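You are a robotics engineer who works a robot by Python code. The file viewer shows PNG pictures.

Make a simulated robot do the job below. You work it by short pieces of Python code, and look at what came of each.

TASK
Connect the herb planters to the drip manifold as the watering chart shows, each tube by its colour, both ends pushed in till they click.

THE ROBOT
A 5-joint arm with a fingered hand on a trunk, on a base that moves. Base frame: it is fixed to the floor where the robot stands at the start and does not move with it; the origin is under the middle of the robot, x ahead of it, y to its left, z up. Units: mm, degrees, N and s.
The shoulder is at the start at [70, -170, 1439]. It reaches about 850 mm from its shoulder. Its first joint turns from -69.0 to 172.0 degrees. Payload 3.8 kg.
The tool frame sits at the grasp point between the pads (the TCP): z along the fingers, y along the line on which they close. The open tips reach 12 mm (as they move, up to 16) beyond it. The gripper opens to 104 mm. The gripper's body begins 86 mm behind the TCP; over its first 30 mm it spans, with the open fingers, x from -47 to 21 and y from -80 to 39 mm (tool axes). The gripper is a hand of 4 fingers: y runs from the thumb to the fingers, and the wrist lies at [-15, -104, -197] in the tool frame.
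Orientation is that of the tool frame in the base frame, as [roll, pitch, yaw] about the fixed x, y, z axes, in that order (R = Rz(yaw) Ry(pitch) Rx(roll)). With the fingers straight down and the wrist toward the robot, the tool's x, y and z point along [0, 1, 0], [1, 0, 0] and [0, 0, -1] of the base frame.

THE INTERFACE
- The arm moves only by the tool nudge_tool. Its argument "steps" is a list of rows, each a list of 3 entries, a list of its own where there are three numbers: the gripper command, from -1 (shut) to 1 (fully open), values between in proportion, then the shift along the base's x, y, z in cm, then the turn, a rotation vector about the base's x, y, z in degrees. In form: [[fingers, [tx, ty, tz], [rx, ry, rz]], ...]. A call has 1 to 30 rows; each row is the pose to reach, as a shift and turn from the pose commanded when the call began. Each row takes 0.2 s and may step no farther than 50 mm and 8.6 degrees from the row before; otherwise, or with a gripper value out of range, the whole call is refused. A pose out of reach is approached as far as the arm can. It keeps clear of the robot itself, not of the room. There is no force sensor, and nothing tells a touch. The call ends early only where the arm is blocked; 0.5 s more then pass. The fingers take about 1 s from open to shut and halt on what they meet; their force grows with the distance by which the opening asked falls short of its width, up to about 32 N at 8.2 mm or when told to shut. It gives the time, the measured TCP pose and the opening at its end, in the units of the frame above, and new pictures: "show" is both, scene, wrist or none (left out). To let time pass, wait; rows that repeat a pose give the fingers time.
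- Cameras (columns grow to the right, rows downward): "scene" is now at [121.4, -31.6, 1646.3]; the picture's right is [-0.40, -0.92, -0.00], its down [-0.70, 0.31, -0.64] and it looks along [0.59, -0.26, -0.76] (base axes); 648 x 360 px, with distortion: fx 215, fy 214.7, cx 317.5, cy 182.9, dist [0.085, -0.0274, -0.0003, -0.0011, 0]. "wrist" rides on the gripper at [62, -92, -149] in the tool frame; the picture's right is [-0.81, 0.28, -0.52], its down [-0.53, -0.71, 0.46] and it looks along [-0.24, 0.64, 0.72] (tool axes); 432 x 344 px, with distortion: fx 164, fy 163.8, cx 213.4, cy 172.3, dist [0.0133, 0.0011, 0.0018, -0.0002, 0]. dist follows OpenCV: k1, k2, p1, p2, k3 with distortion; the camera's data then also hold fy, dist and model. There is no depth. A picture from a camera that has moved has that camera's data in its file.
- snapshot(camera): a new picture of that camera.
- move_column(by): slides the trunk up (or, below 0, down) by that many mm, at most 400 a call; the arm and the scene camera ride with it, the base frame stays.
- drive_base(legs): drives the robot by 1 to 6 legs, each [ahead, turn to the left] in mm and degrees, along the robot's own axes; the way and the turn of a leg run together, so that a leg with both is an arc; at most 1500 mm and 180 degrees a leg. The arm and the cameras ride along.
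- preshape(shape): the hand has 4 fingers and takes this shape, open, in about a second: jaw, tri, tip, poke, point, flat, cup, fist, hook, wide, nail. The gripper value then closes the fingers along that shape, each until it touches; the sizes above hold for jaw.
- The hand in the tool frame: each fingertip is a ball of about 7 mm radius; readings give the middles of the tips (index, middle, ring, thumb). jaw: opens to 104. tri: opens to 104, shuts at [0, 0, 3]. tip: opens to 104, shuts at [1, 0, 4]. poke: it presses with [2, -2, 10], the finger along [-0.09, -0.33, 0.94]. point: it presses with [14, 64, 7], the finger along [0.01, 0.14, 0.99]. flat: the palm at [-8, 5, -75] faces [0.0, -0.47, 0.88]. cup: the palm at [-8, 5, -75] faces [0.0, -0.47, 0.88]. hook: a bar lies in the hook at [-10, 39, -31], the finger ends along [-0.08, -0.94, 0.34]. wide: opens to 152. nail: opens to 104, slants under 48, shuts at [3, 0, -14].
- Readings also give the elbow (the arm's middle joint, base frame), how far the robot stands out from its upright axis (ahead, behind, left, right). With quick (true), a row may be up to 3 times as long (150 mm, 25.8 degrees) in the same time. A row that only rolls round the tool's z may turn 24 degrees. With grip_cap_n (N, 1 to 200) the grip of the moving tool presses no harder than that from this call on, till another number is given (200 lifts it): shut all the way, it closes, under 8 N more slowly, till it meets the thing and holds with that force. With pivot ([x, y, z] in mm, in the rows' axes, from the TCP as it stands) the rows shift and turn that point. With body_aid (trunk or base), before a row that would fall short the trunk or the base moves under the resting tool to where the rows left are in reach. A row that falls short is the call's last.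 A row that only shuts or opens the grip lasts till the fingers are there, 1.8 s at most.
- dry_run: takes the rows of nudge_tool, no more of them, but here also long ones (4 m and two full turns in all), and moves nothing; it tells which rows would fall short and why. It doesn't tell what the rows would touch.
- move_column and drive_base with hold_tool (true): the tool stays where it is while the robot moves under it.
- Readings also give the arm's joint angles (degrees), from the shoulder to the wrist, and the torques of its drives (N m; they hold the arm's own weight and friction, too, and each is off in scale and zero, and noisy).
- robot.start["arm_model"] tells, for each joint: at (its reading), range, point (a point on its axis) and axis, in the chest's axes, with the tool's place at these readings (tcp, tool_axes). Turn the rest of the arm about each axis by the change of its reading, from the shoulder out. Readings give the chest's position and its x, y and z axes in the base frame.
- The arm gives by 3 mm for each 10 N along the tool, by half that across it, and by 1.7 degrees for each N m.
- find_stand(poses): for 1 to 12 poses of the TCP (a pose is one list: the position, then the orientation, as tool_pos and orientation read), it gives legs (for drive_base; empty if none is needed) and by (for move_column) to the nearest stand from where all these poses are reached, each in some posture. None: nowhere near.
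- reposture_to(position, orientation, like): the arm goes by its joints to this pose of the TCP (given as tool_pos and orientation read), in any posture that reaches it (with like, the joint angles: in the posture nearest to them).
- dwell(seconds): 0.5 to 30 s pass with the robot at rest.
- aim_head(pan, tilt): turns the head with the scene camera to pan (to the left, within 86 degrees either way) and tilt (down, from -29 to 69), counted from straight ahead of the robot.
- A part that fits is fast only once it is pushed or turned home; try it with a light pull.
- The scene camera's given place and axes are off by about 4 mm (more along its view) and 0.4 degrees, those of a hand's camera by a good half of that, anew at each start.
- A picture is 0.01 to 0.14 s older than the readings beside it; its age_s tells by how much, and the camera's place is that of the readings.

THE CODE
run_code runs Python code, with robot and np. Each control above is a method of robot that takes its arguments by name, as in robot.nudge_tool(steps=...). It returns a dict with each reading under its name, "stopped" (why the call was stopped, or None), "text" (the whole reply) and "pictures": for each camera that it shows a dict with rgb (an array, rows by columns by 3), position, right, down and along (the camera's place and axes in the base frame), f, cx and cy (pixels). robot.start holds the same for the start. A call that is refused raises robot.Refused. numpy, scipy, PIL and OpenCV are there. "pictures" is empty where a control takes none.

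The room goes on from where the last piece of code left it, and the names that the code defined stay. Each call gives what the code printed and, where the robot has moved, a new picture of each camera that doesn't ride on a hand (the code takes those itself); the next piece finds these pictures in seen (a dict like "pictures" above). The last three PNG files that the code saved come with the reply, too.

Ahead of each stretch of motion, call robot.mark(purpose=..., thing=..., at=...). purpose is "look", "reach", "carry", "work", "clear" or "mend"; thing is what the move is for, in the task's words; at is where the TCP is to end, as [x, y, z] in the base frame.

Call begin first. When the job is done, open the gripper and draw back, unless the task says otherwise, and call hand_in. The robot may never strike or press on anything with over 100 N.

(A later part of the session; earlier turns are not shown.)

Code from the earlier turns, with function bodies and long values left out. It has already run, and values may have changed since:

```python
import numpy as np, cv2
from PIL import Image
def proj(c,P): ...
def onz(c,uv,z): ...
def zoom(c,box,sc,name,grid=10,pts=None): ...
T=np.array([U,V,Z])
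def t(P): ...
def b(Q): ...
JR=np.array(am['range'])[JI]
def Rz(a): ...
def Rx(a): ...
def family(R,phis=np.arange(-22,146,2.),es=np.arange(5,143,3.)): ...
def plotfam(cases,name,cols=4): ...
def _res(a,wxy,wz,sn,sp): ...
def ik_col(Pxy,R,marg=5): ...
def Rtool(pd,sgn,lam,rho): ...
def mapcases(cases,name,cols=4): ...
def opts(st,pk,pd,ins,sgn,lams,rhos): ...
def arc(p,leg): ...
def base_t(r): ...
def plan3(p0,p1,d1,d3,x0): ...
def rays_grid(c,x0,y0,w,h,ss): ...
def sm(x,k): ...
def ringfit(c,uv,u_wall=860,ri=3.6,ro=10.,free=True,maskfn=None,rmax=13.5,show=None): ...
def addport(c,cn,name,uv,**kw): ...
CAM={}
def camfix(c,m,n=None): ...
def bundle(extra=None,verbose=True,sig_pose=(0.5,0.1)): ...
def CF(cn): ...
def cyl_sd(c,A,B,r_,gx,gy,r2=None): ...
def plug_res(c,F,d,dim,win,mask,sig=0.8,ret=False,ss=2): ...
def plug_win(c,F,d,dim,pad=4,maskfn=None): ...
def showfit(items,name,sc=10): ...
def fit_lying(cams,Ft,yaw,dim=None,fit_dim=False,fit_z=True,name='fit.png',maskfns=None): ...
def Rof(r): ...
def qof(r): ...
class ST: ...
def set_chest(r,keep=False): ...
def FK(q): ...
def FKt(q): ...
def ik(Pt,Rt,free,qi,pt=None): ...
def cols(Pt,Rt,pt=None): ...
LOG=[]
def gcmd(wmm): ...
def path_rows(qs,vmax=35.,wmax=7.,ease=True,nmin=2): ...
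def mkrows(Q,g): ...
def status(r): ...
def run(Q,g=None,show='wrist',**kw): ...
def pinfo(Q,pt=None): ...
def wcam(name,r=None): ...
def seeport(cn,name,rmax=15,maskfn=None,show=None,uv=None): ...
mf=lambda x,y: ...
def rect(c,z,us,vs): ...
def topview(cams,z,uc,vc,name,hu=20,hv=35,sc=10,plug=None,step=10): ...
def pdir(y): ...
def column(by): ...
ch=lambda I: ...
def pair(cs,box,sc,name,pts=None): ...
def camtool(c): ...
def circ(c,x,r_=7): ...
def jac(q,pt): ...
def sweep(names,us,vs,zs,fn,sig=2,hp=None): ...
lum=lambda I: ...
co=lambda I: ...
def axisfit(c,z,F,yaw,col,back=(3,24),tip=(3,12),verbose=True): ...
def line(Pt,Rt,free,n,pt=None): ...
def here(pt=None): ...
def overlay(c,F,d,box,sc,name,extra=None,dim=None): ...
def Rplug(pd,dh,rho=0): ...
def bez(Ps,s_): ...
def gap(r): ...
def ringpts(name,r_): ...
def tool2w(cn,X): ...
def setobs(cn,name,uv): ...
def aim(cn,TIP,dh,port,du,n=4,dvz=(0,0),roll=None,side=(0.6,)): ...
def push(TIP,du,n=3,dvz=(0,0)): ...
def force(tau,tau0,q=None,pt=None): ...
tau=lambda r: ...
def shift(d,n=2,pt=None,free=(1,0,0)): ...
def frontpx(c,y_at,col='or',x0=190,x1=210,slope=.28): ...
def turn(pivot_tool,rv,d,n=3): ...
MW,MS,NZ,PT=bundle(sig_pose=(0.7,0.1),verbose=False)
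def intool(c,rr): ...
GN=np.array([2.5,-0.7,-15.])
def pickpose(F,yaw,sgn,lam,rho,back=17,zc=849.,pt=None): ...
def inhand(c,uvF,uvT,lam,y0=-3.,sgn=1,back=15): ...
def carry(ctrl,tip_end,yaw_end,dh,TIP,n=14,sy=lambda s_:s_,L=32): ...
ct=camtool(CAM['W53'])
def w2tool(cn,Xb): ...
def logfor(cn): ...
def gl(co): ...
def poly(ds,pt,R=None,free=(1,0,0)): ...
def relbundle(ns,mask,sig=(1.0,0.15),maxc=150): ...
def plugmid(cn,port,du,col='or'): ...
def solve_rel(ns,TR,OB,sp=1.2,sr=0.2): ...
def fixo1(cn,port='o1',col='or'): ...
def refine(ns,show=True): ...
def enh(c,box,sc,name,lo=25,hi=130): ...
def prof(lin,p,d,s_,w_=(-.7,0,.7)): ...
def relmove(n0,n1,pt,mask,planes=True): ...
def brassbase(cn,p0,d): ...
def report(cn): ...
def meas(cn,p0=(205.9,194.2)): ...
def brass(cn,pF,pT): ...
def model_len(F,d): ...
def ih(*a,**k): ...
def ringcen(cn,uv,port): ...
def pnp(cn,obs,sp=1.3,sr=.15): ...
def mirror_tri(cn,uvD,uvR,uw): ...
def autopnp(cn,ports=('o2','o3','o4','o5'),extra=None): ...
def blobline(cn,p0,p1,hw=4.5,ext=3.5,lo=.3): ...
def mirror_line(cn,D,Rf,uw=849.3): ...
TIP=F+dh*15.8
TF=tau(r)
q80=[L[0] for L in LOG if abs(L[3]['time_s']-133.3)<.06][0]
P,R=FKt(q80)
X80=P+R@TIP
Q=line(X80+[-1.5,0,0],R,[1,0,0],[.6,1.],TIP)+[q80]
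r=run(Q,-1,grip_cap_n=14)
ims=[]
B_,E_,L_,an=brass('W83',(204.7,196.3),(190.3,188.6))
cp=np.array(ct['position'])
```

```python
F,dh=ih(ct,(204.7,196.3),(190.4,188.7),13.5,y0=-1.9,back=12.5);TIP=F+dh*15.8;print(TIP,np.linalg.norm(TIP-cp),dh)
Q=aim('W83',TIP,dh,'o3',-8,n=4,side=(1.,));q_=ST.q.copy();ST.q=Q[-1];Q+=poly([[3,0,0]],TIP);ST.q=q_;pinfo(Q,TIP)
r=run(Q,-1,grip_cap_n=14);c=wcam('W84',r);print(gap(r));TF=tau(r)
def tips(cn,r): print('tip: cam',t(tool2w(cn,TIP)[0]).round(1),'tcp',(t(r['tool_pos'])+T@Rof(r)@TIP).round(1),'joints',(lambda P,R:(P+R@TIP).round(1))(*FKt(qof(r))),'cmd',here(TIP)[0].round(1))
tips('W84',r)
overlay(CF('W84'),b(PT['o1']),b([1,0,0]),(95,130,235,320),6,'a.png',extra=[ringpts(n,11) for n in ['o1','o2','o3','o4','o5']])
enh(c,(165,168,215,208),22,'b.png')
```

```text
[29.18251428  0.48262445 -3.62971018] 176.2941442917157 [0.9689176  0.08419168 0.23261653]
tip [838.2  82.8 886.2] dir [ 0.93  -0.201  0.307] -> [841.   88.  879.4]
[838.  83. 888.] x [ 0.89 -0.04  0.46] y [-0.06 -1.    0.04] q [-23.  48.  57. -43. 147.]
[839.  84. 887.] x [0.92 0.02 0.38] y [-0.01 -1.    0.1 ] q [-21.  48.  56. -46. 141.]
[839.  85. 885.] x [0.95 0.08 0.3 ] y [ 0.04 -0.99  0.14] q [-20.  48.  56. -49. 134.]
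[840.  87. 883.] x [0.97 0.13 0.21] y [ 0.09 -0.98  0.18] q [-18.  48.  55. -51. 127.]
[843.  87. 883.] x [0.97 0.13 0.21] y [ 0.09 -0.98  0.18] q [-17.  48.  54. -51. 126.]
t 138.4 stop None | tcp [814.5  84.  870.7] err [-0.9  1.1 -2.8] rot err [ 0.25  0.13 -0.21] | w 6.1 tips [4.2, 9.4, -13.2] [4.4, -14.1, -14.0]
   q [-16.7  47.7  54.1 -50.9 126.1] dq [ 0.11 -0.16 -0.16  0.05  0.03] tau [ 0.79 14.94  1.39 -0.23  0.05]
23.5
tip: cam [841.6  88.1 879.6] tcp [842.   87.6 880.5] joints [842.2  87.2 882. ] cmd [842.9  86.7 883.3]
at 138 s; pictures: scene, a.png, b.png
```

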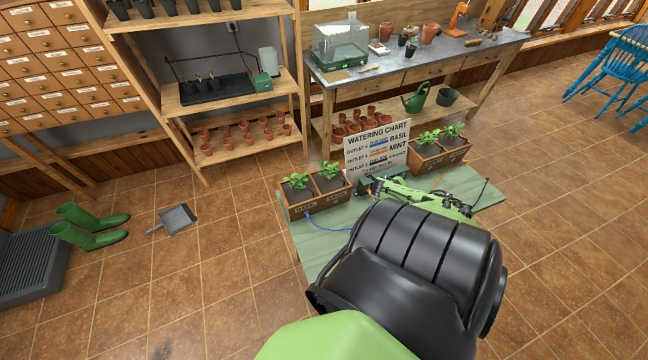

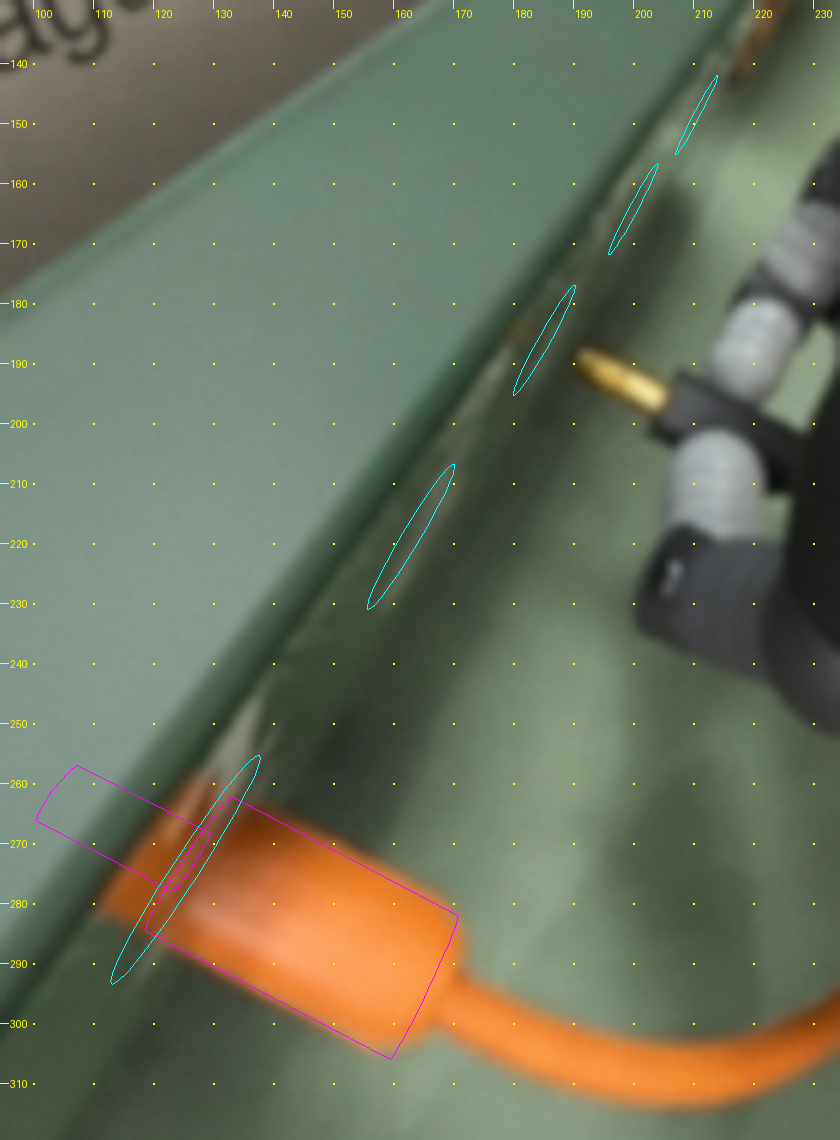

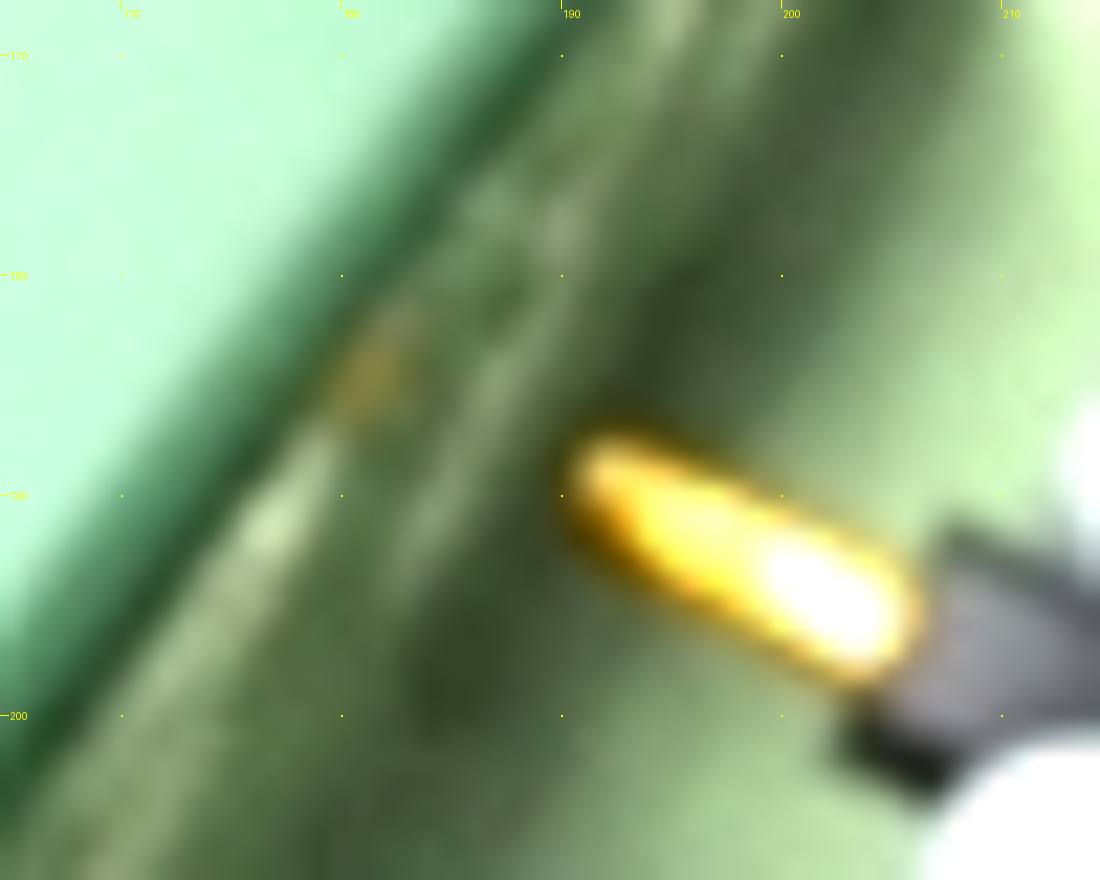

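```python
robot.mark(purpose='work',thing='black tube, left plug into outlet 3',at=b([832,84,871]).round().tolist())
Q=poly([[2,-1.2,-0.2],[4.3,-1.2,-0.2],[6.5,-1.2,-0.2],[8.5,-1.2,-0.2]],TIP)
r=run(Q,-1,grip_cap_n=14);c=wcam('W85',r);print(gap(r));tips('W85',r)
overlay(CF('W85'),b(PT['o1']),b([1,0,0]),(95,130,235,320),6,'a.png',extra=[ringpts(n,11) for n in ['o1','o2','o3','o4','o5']])
enh(c,(175,172,225,212),22,'b.png',25,170)
```

```text
t 139.7 stop None | tcp [825.2  83.1 870.8] err [ 1.2  1.4 -2.5] rot err [ 0.17  0.04 -0.18] | w 6.1 tips [4.2, 9.4, -13.2] [3.9, -13.6, -13.7]
   q [-14.1  47.4  51.3 -49.7 124.3] dq [ 0.27 -0.22 -0.3   0.14 -0.  ] tau [ 1.72 15.63  2.18 -0.19  0.05]
23.0
tip: cam [850.2  87.8 879.3] tcp [852.7  86.7 880.6] joints [851.2  86.5 881.4] cmd [851.4  85.5 883.1]
at 140 s; pictures: scene, a.png, b.png
```

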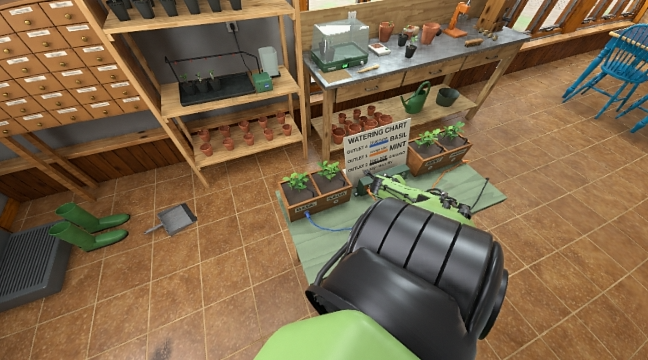

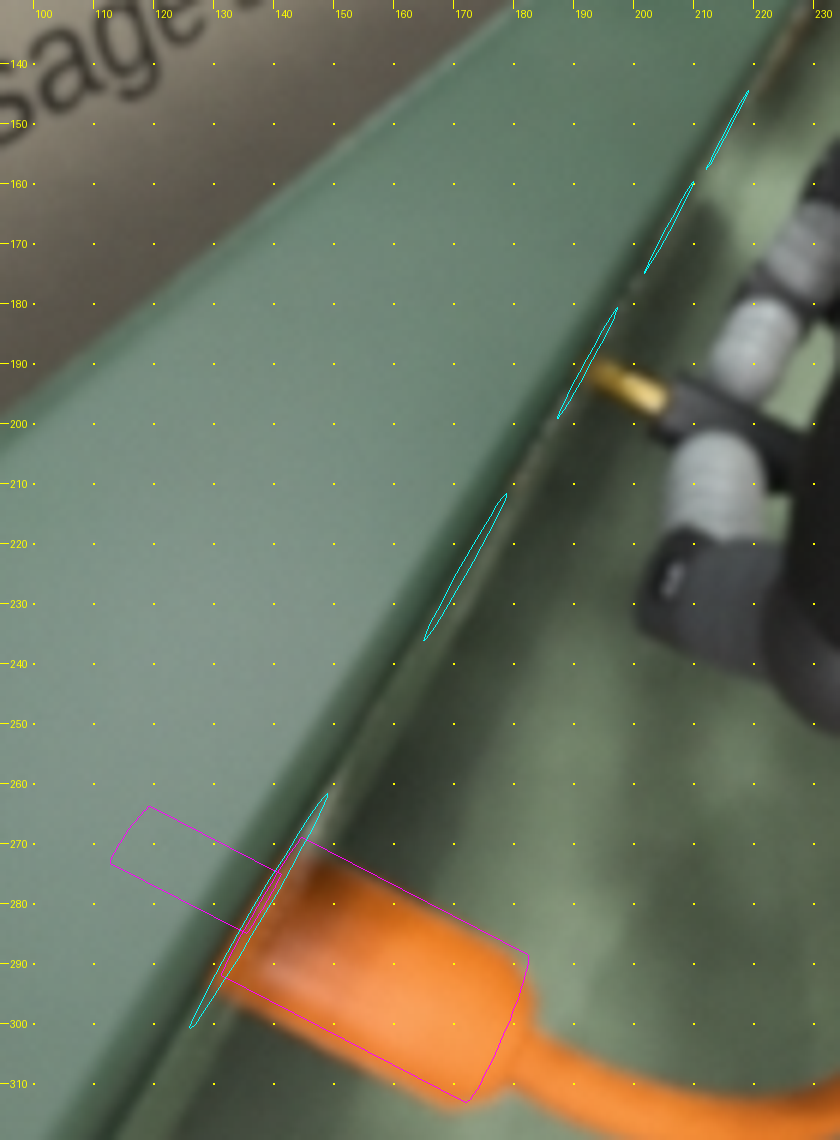

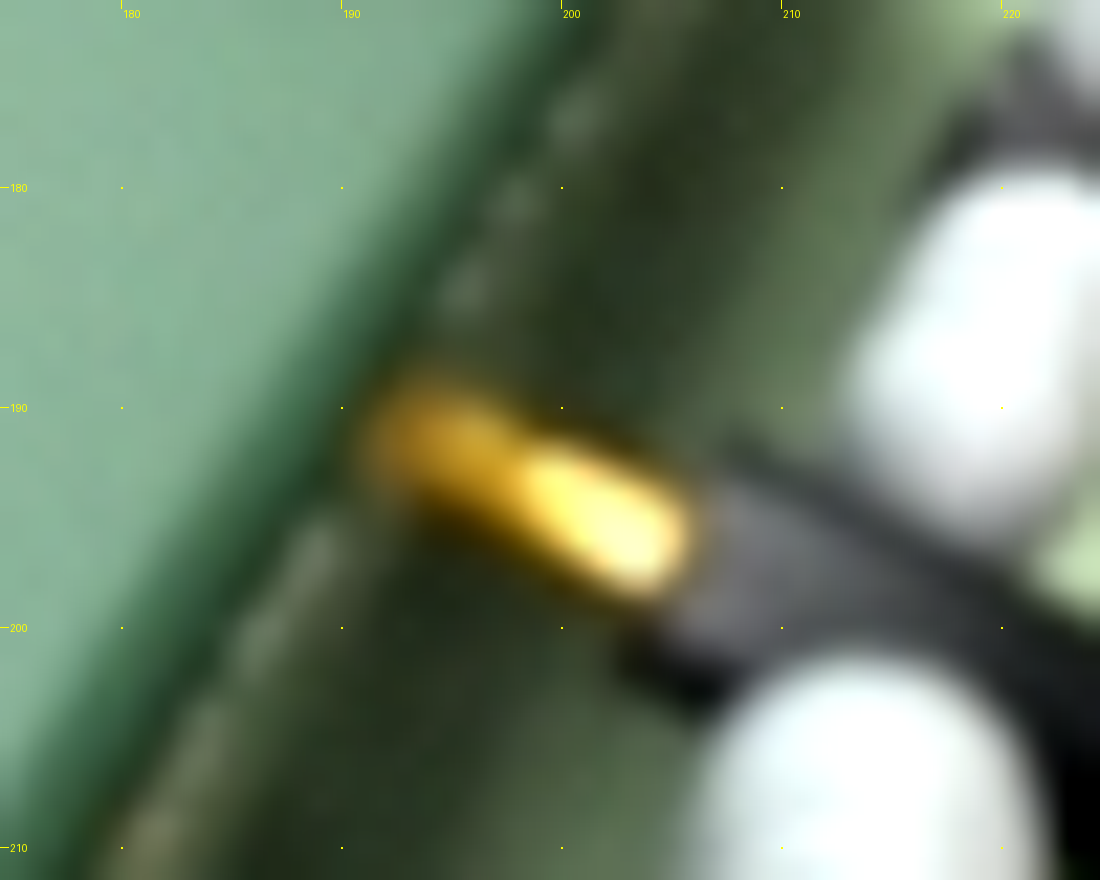

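```python
TF=tau(r)
Q=turn(TIP,[0,0,-4],[12,1.2,1.2],4)
r=run(Q,-1,grip_cap_n=18);c=wcam('W86',r);print(gap(r));tips('W86',r);force(tau(r),TF)
enh(c,(180,172,245,222),18,'b.png',15,190)
```

```text
t 142.6 stop None | tcp [831.4  83.7 871. ] err [-4.4 -1.2 -3.5] rot err [-0.    0.23 -0.18] | w 5.6 tips [4.2, 9.4, -13.2] [2.4, -13.1, -15.1]
   q [ -9.3  46.5  47.7 -52.4 123.2] dq [-0.38 -0.2   0.01  0.03  0.19] tau [ 5.87 16.69  3.81  0.68  0.08]
22.5
tip: cam [859.3  86.5 880.9] tcp [859.1  85.4 880.7] joints [859.2  86.4 881.4] cmd [863.4  86.7 884.3]
F on hand [-3.4 -2.1 -1.3] +- [1.1 1.4 1.7] resid [ 1.65  0.09 -0.33 -0.02 -0.05]
at 143 s; pictures: scene, b.png
```

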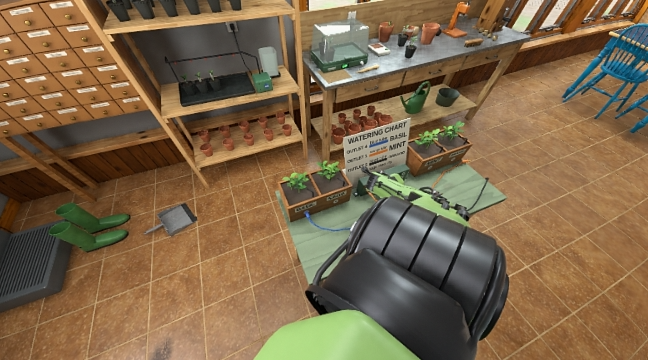

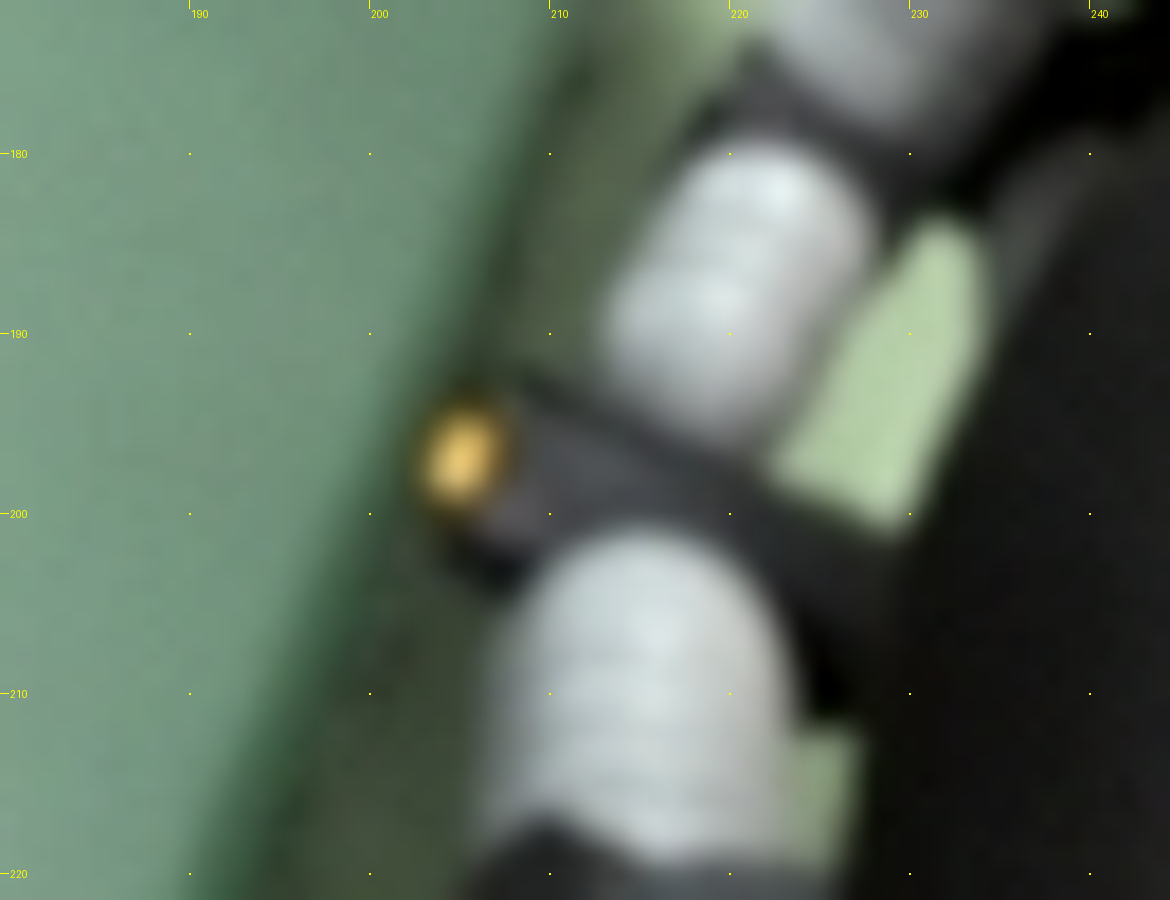

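```python
robot.mark(purpose='work',thing='black tube, left plug: take it by the shoulder',at=b([819,85,866]).round().tolist())
X,R=here(GN);print(X.round(1),R.round(2))
q1=poly([[-3,-0.5,-0.5]],GN)[0]
r=run([q1,q1],[-1,gcmd(22)],grip_cap_n=22,show='none')
Rg=Rtool(pdir(1),1,13,0)
Q=line(np.array([815.8+0.3,88-1.0,879.4+3.0]),Rg,[1,0,0],2,GN);pinfo(Q,GN)
r=run(Q,gcmd(22));c=wcam('W87',r);TF=tau(r)
print('GN',(t(r['tool_pos'])+T@Rof(r)@GN).round(1),t(tool2w('W87',GN)[0]).round(1),(lambda P,R:(P+R@GN).round(1))(*FKt(qof(r))))
overlay(CF('W87'),b(PT['o3']+[-6.7,0,0]),b([1,0,0]),(170,165,245,230),15,'a.png',extra=[ringpts('o3',11)])
```

```text
[834.9  88.2 889.3] [[ 0.97  0.02  0.22]
 [ 0.06 -0.98 -0.17]
 [ 0.22  0.17 -0.96]]
t 144.3 stop None | tcp [831.9  85.  871.4] err [-0.8  0.6 -2.6] rot err [0.1  0.03 0.02] | w 22.7 tips [2.6, 19.2, -14.3] [1.5, -19.5, -15.0]
   q [ -9.8  46.6  48.3 -52.5 123.6] dq [-0.14 -0.14 -0.01  0.08  0.07] tau [ 1.9  14.52  1.47 -0.26 -0.02]
[824.  87. 886.] x [0.97 0.06 0.22] y [ 0.02 -0.98  0.18] q [-11.  47.  49. -53. 125.]
[816.  87. 882.] x [0.97 0.06 0.22] y [ 0.02 -0.98  0.17] q [-13.  47.  51. -52. 126.]
t 145.3 stop None | tcp [816.2  84.8 865.5] err [-0.9  1.1 -2.1] rot err [0.12 0.23 0.05] | w 22.4 tips [2.6, 19.2, -14.3] [1.5, -19.5, -15.0]
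   q [-13.1  46.4  50.7 -52.6 126. ] dq [-0.17 -0.15  0.15 -0.21 -0.08] tau [ 2.22 14.35  1.38 -0.32 -0.05]
GN [815.3  88.  880.3] [814.   87.2 879.7] [813.9  87.8 880.9]
at 145 s; pictures: scene, a.png
```

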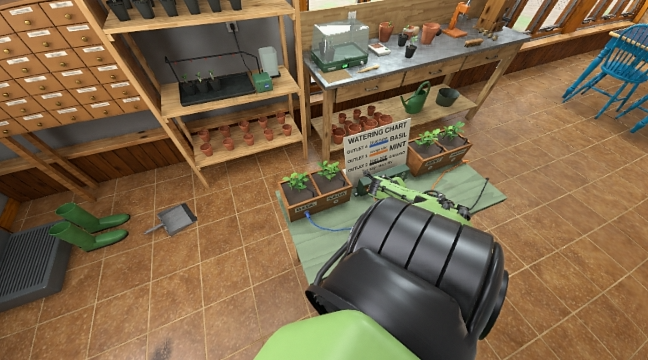

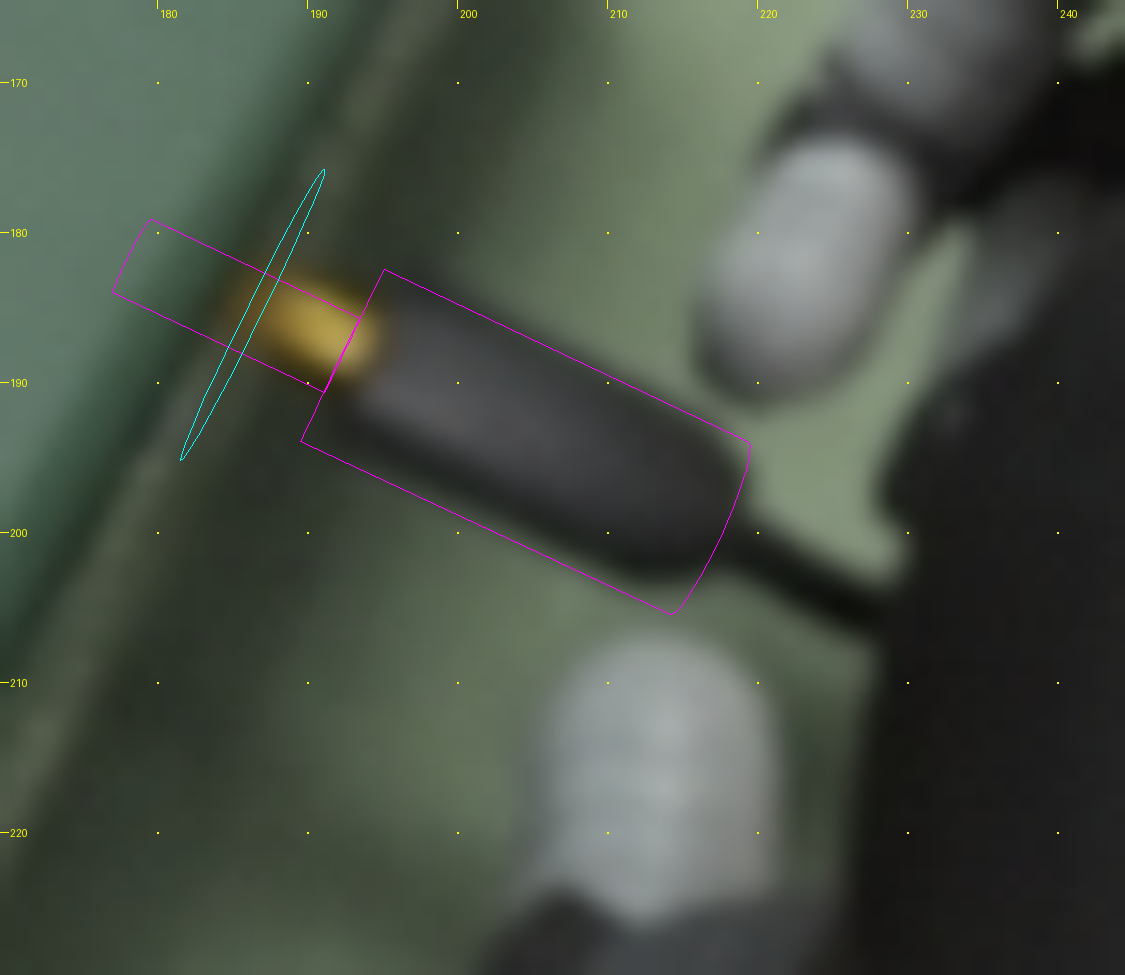

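```python
robot.mark(purpose='work',thing='black tube, left plug: push till it clicks',at=b([826,85,866]).round().tolist())
r=run([ST.q],-1,grip_cap_n=22,show='none');print(gap(r))
Q=turn(GN,[0,0,-5.5],[17,2.5,1.0],5)
r=run(Q,-1,grip_cap_n=32);c=wcam('W88',r);print(gap(r));force(tau(r),TF,pt=GN)
print('GN',(t(r['tool_pos'])+T@Rof(r)@GN).round(1),t(tool2w('W88',GN)[0]).round(1),(lambda P,R:(P+R@GN).round(1))(*FKt(qof(r))))
fixo1('W88')
overlay(CF('W88'),b(PT['o3']),b([1,0,0]),(170,165,245,230),15,'a.png',extra=[ringpts('o3',11)])
```

```text
t 147.0 stop None | tcp [813.8  85.1 865.8] err [-3.3  1.4 -1.8] rot err [ 0.11  0.33 -0.05] | w 6.4 tips [3.9, 7.5, -15.4] [3.0, -11.6, -16.7]
   q [-13.   46.4  50.5 -52.5 126. ] dq [-0.07 -0.15 -0.05 -0.11 -0.08] tau [ 2.96 15.24  3.33  0.35  0.08]
19.1
t 148.6 stop None | tcp [821.8  84.  865.6] err [-11.9  -2.3  -2.9] rot err [ 0.03 -0.1  -0.34] | w 3.1 tips [3.3, 9.0, -13.4] [0.4, -9.6, -16.3]
   q [ -6.2  45.2  44.  -54.4 125.2] dq [-1.49 -0.21  0.65  0.18  1.13] tau [11.19 20.61  6.76  2.53  0.3 ]
18.6
F on hand [-15.4  -0.8  -3.3] +- [0.6 1.2 1.4] resid [ 0.66  0.12 -0.22  0.   -0.05]
GN [821.2  87.2 880.5] [822.2  88.3 878.4] [823.8  87.6 878.9]
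plug off 2.1 -> 0.6
at 149 s; pictures: scene, a.png
```

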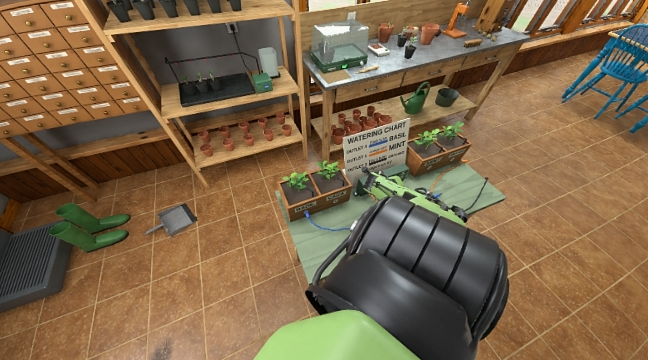

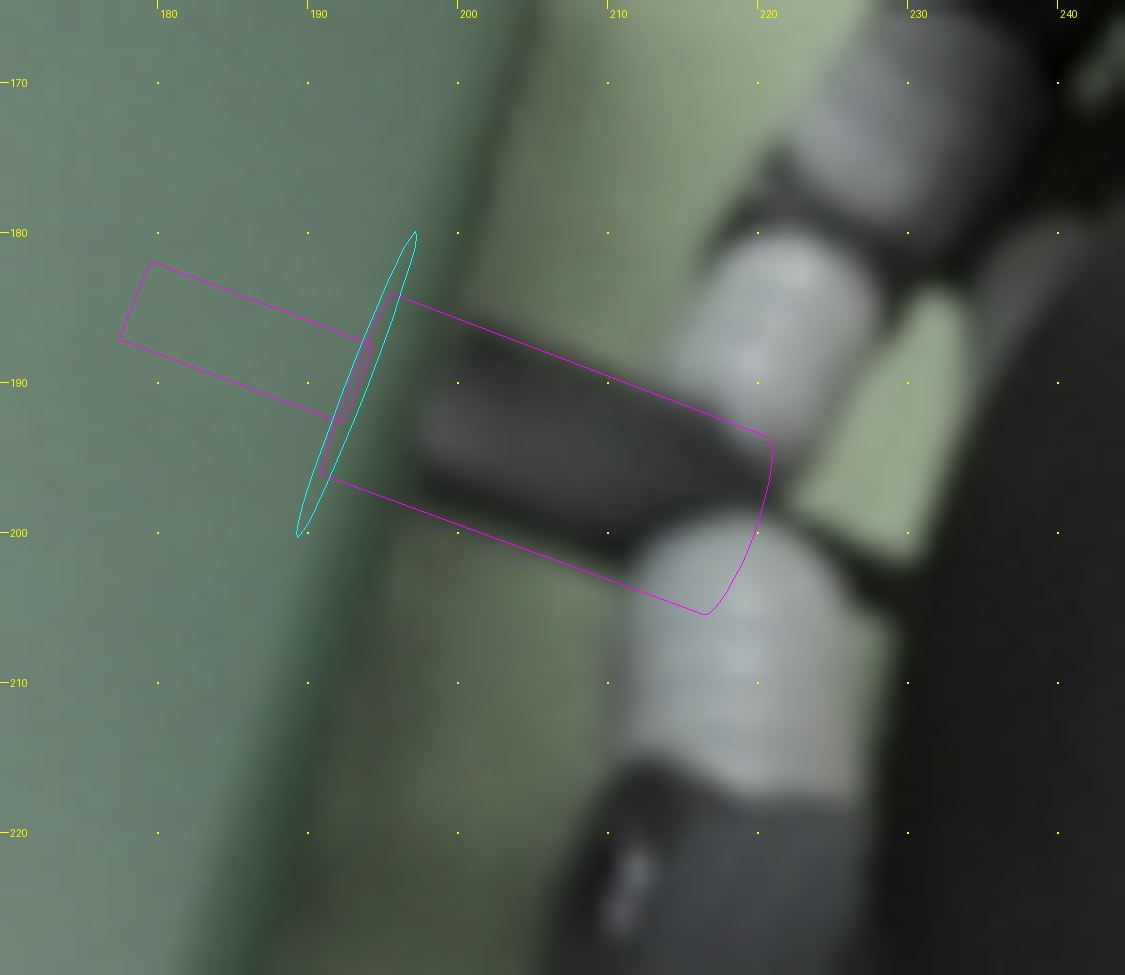

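```python
robot.mark(purpose='clear',thing='black tube, left plug',at=b([785,88,925]).round().tolist())
Q=poly([[-6,-1.3,-.5],[-11,-2.5,-1]],GN)
r=run(Q+[Q[-1]],[-1,-1,gcmd(24)],grip_cap_n=32,show='none')
X,R=here(GN)
q1,e,ro=ik(X+[-5,0,14],R,[1,0,0],ST.q,GN)
q2,e,ro=ik(np.array([785,88,935.]),Rtool(pdir(5),1,22,0),pdir(5),q1,GN);print(q2,ro)
Q=path_rows([q1,q2],vmax=22,wmax=6,ease=False);pinfo(Q,GN)
r=run(Q,gcmd(24));c=wcam('W89',r)
autopnp('W89',ports=('o2','o4','o5'))
p=proj(CF('W89'),b(PT['o3']))[0];box=(int(p[0])-20,int(p[1])-25,int(p[0])+45,int(p[1])+25)
overlay(CF('W89'),b(PT['o3']),b([1,0,0]),box,16,'a.png',extra=[ringpts('o3',11)])
Image.fromarray(c['rgb']).resize((1296,1032),Image.LANCZOS).save('b.png')
```

```text
t 150.4 stop None | tcp [821.2  85.1 865.2] err [-1.6  1.5 -2.4] rot err [ 0.14 -0.18 -0.15] | w 25.5 tips [2.0, 20.3, -14.0] [1.5, -20.7, -14.9]
   q [ -8.   45.5  46.2 -55.4 126.6] dq [-0.39 -0.09  0.22  0.02  0.6 ] tau [ 2.97 14.52  1.65 -0.23 -0.05]
[-39.41835964  57.16996242  75.37178806 -52.55504137 151.56063799] -9.416831944356412
[817.  87. 899.] x [ 0.97 -0.02  0.23] y [-0.07 -0.98  0.21] q [-13.  47.  54. -60. 129.]
[814.  88. 915.] x [0.96 0.04 0.28] y [-0.02 -0.98  0.22] q [-21.  50.  62. -60. 135.]
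[802.  88. 929.] x [0.94 0.1  0.33] y [ 0.03 -0.98  0.21] q [-30.  54.  70. -57. 143.]
[785.  88. 935.] x [0.92 0.14 0.37] y [ 0.09 -0.98  0.16] q [-39.  57.  75. -53. 152.]
t 152.3 stop None | tcp [787.8  86.7 917.4] err [-0.7  1.5 -3.1] rot err [ 0.39  0.15 -0.32] | w 24.6 tips [2.0, 19.0, -14.2] [1.5, -20.7, -14.9]
   q [-39.3  56.8  75.3 -52.5 151.5] dq [ 0.12 -0.37 -0.07  0.06 -0.06] tau [-1.47 12.17  1.02 -0.54  0.02]
W89 [ 0.07  0.21  0.97 -0.06  0.05  0.05] res px [-0.03 -0.18 -0.06  0.32  0.12 -0.06] [ 779.9  204.3 1061.6]
at 152 s; pictures: scene, a.png, b.png
```

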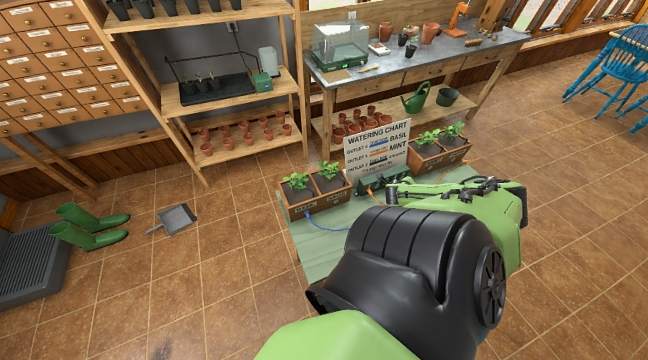

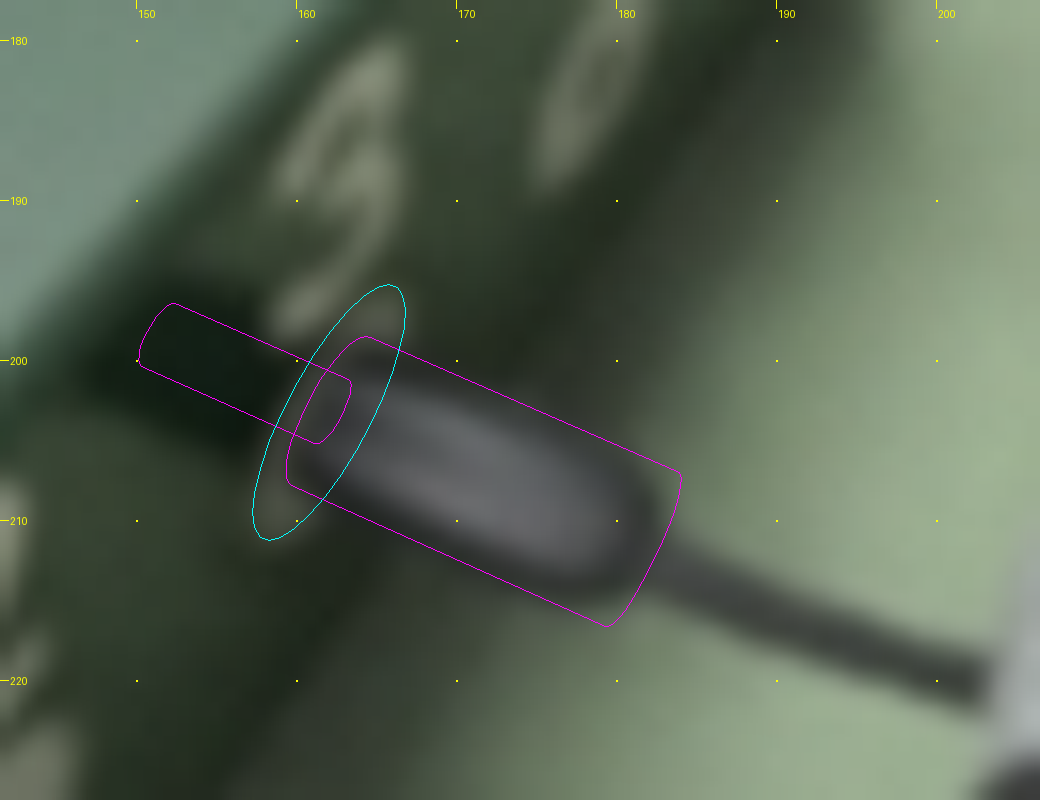

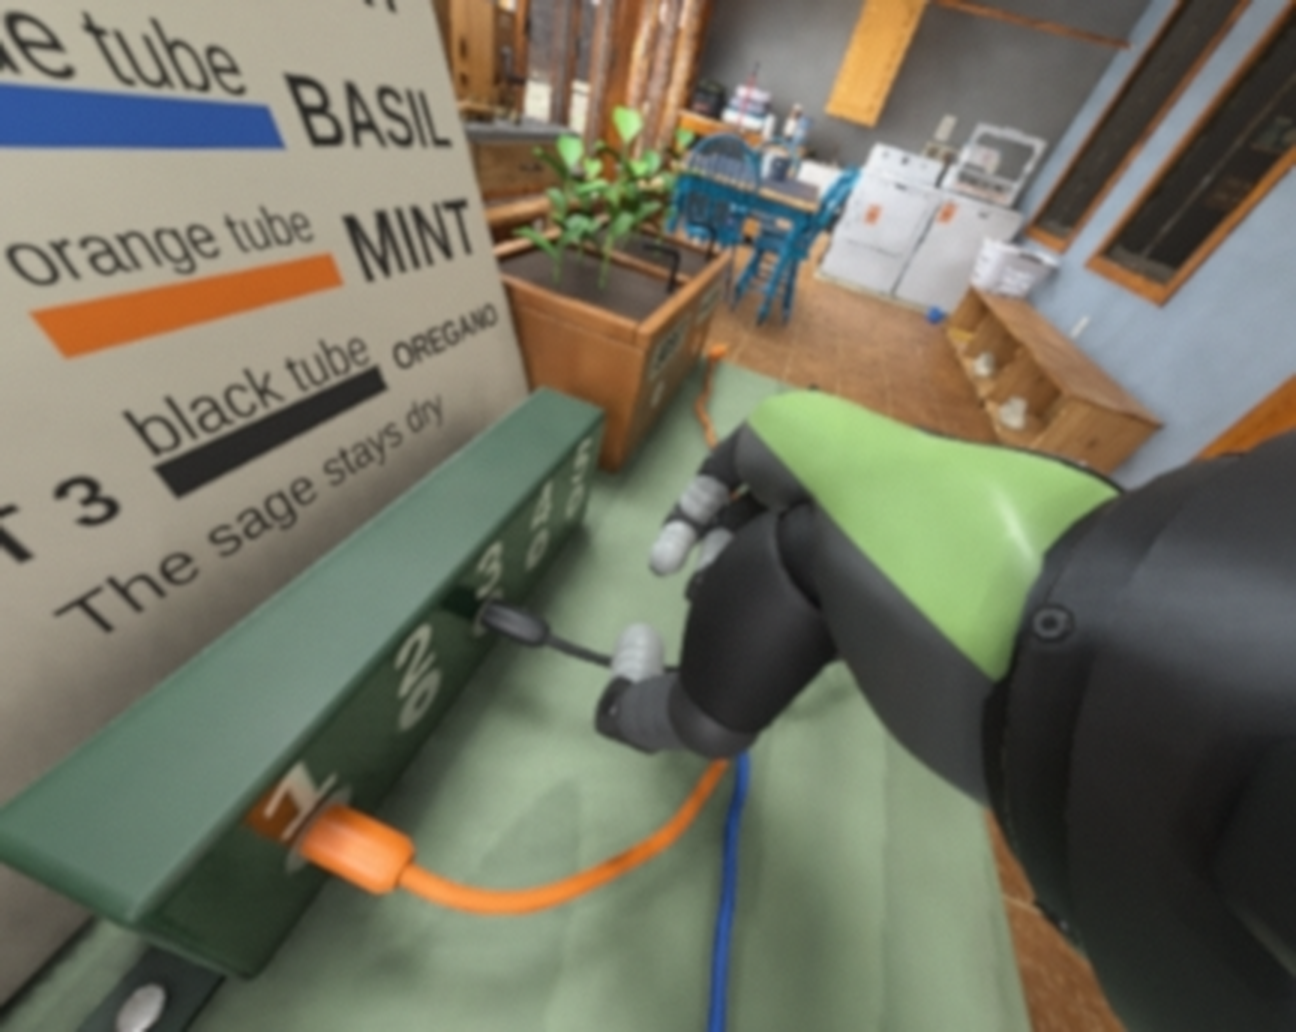

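```python
S=robot.snapshot(camera='scene')['pictures']['scene'];CAM['S89']=S
zoom(S,(400,135,520,225),11,'a.png')
zoom(CAM['W72'],(235,50,385,170),9,'b.png')
c=CF('W72')
print('blue R',[t(onz(c,p_,846.5)).round(0)[:2] for p_ in[(295.3,125),(295,115.5),(294.6,112.5)]])
print('orange tube',[t(onz(c,p_,843)).round(0)[:2] for p_ in[(283,131),(277,118),(266,110),(258,97),(250,83),(251,70)]])
print('black tube',[t(onz(c,p_,843)).round(0)[:2] for p_ in[(380,152),(368,130),(347,108),(323,92),(305,75),(296,69)]])
print('edge',[t(onz(c,p_,840)).round(0)[:2] for p_ in[(257,66),(300,72),(339,77),(350,104),(378,160)]])
print(ST.r['stands out'],ST.r['robot x, y, heading'],base_t(ST.r),ST.r['trunk travel left (down, up)'],JR)
```

```text
blue R [array([720., -91.]), array([ 720., -122.]), array([ 721., -132.])]
orange tube [array([738., -72.]), array([ 749., -108.]), array([ 771., -129.]), array([ 792., -175.]), array([ 819., -238.]), array([ 830., -322.])]
black tube [array([600., -69.]), array([ 601., -125.]), array([ 620., -194.]), array([ 658., -253.]), array([ 692., -343.]), array([ 714., -380.])]
edge [array([ 820., -369.]), array([ 703., -371.]), array([ 605., -374.]), array([ 608., -222.]), array([605., -53.])]
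[272.0, 272.0, 309.0, 743.0] [498.1, 457.2, 7.5] [297.99693789 606.90466715  28.8       ] [-903.0, 37.0] [[ -66.  170.]
 [ -23.  147.]
 [   2.  144.]
 [-115.  115.]
 [-172.  172.]]
at 152 s; pictures: a.png, b.png
```

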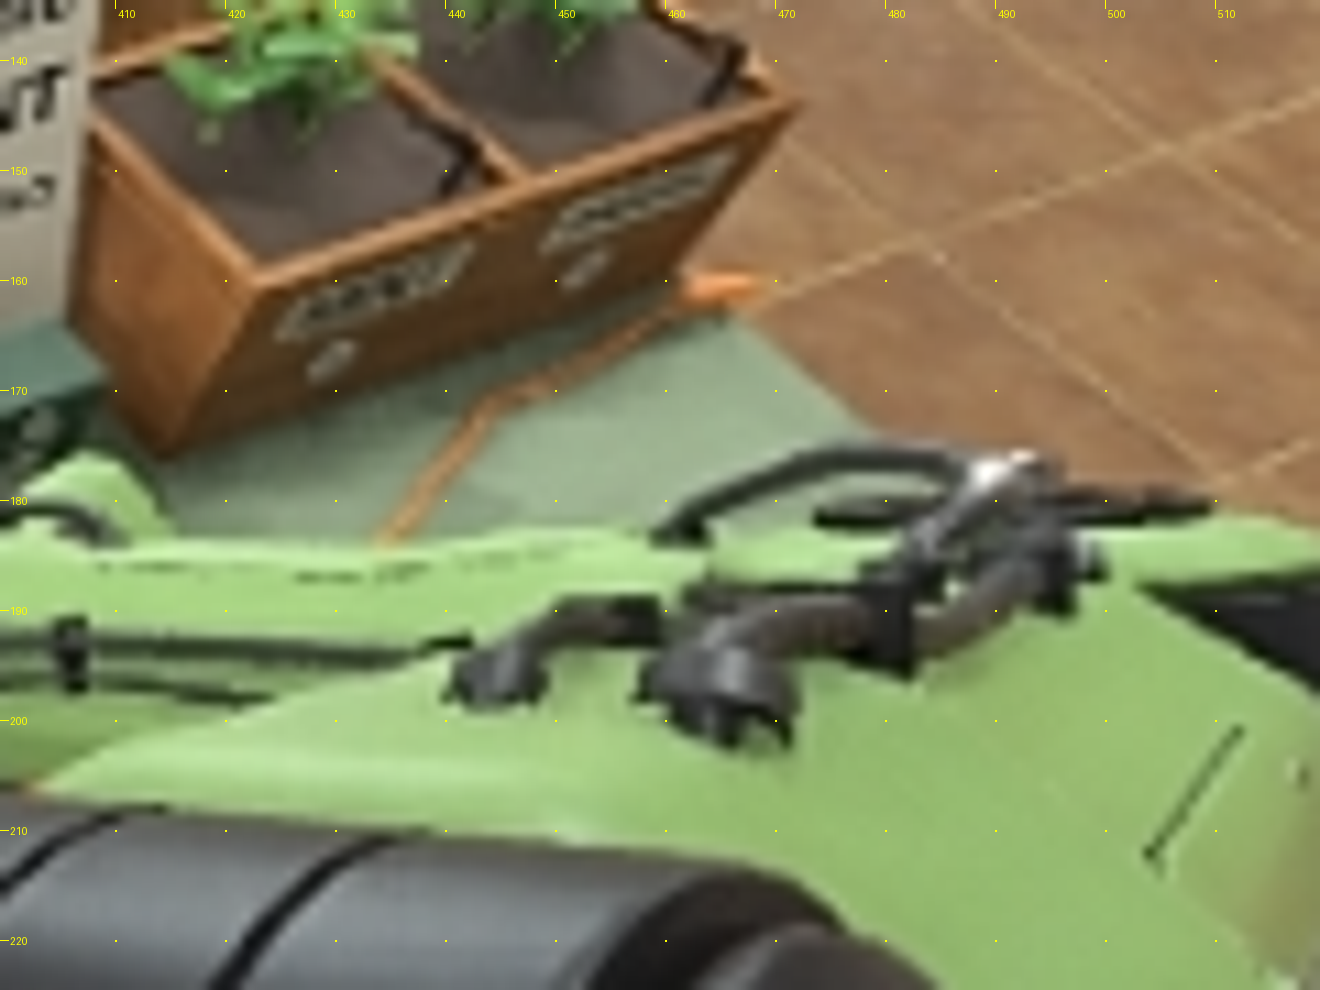

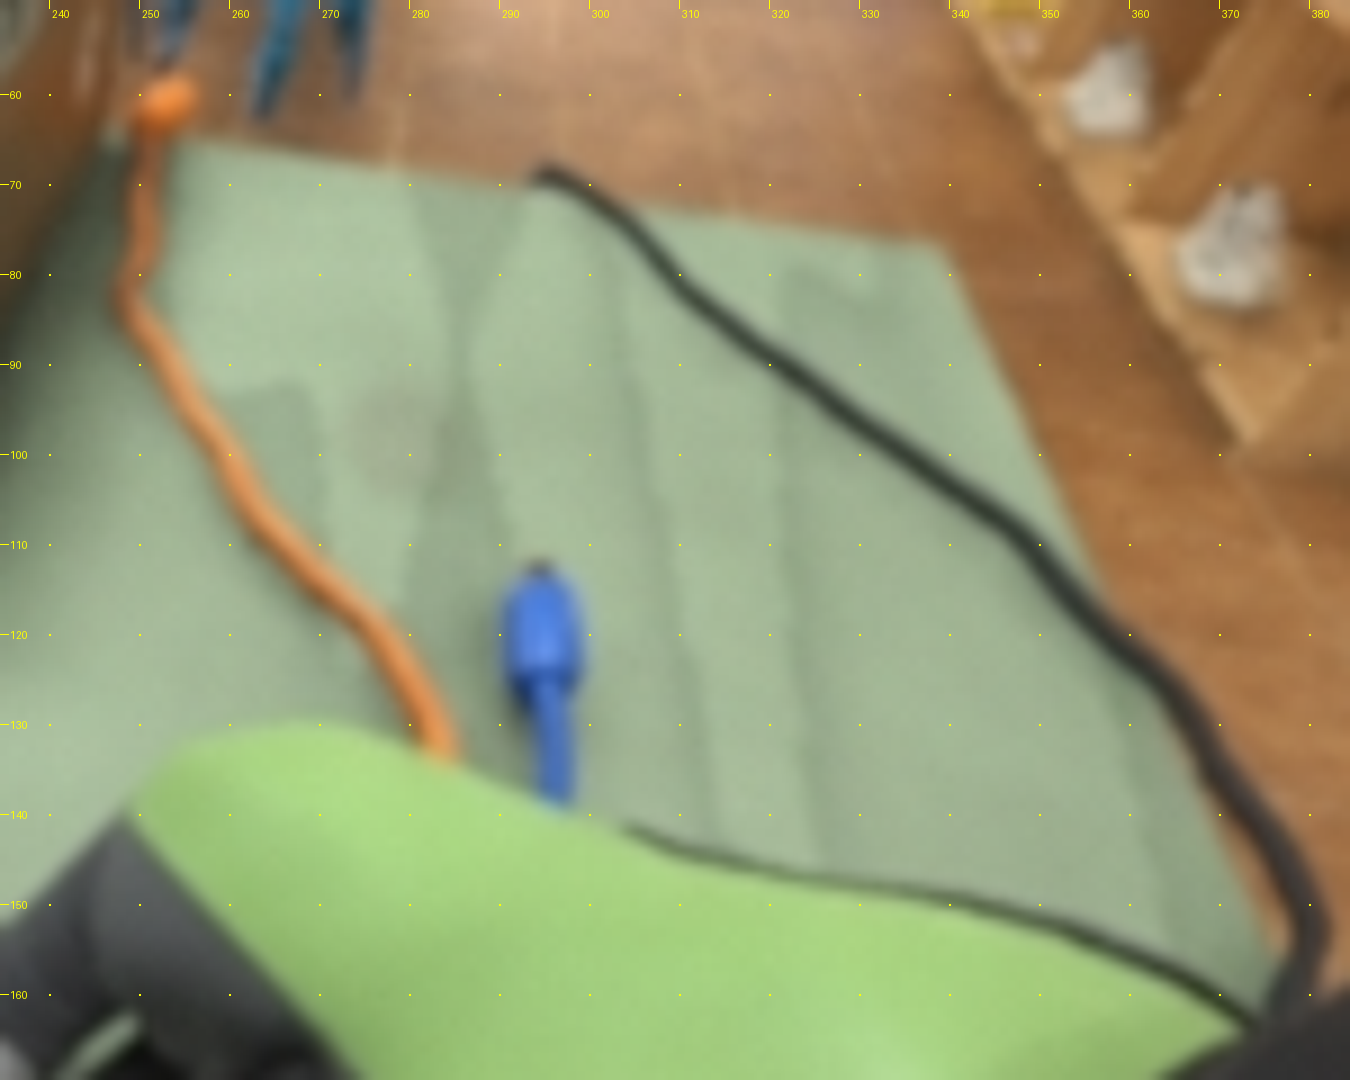

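```python
def sol(st,Pt,Rt,marg=8):
    bu,bv,psi=st;Ri=Rz(-psi);P_=np.array(Pt,float)-Rt@GN
    return [(round(P_[2]-z),q.round(0)) for z,q in ik_col(Ri@[P_[0]-bu,P_[1]-bv,0],Ri@Rt,marg) if q[1]>8 and 1120<P_[2]-z<1480 and q[2]>22]
TASKS={'blue':([720,-105,847.5],-90,[38],[0]),'o4a':([810,44,879.4],0,[38],[-10,-15,-20]),'o4b':([838,44,879.4],0,[38],[-10,-15,-20]),
 'orange':([831,-380,847.5],-108,[0,-8],[0,-8]),'mint0':([790,-159,847.5],0,[38],[0]),'mint':([838,-159,879.4],0,[38],[0,-8,8]),
 'black':([716,-392,815],-90,[0,15],[0,10,-10]),'oreg0':([790,-295,847.5],0,[38],[0]),'oreg':([838,-295,879.4],0,[38],[0,-8,8])}
def evalst(st,verbose=False):
    out={}
    for k,(P_,yw,lams,rhos) in TASKS.items():
        got=None
        for lam in lams:
            for rho in rhos:
                s_=sol(st,P_,Rtool(pdir(yw),-1,lam,rho))
                if s_: got=(lam,rho,s_);break
            if got: break
        out[k]=got
        if verbose: print(k,got)
    return out
import time;t0=time.time();res=[]
for psi in(0,15,30,45):
    for bu in(150,220,290):
        row=[]
        for bv in(-100,0,100,200,300):
            o=evalst((bu,bv,psi));row.append(''.join(k[0].upper() if o[k] else '.' for k in TASKS))
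        print(psi,bu,row)
print(time.time()-t0)
```

```text
0 150 ['...O..B..', '.........', '.........', '.........', '.........']
0 220 ['...O..B..', '......B..', '......B..', '.........', 'B........']
0 290 ['...O..B..', '...O..B..', '...O..B..', '...O..B..', 'B.....B..']
15 150 ['...O..B..', '......B..', '......B..', '......B..', 'B........']
15 220 ['...O..B..', '...O..BOO', '...OM.BOO', 'B..OMMB..', 'B...M.B..']
15 290 ['...O..BOO', '...OM.BOO', '...OMMBOO', '.O.OMMBOO', 'BOOOMMB..']
30 150 ['......BOO', '...OMMBOO', '...OMMBOO', 'BOO.MMB..', 'BOO.M....']
30 220 ['...OMMBOO', '...OMMBOO', '.O.OMMBOO', 'BOOOMMBOO', '.OO.MM...']
30 290 ['...OMMBOO', '...OMMBOO', '.OOOMMBOO', '.OOOMMBOO', '.OO.MM...']
45 150 ['...OMMBOO', '.OOOMMBOO', 'BOOOMMBOO', 'BOO.MM...', '.OO......']
45 220 ['...OMM.OO', '.OOOMMBOO', 'BOOOMMBOO', '.OO.MM...', '.OO......']
45 290 ['....MMBOO', '.OOOMMBOO', '.OOOMMBOO', '.OO.MMB..', '.OO..M...']
2.2516088485717773
at 152 s; pictures: none, as the robot has not moved
```

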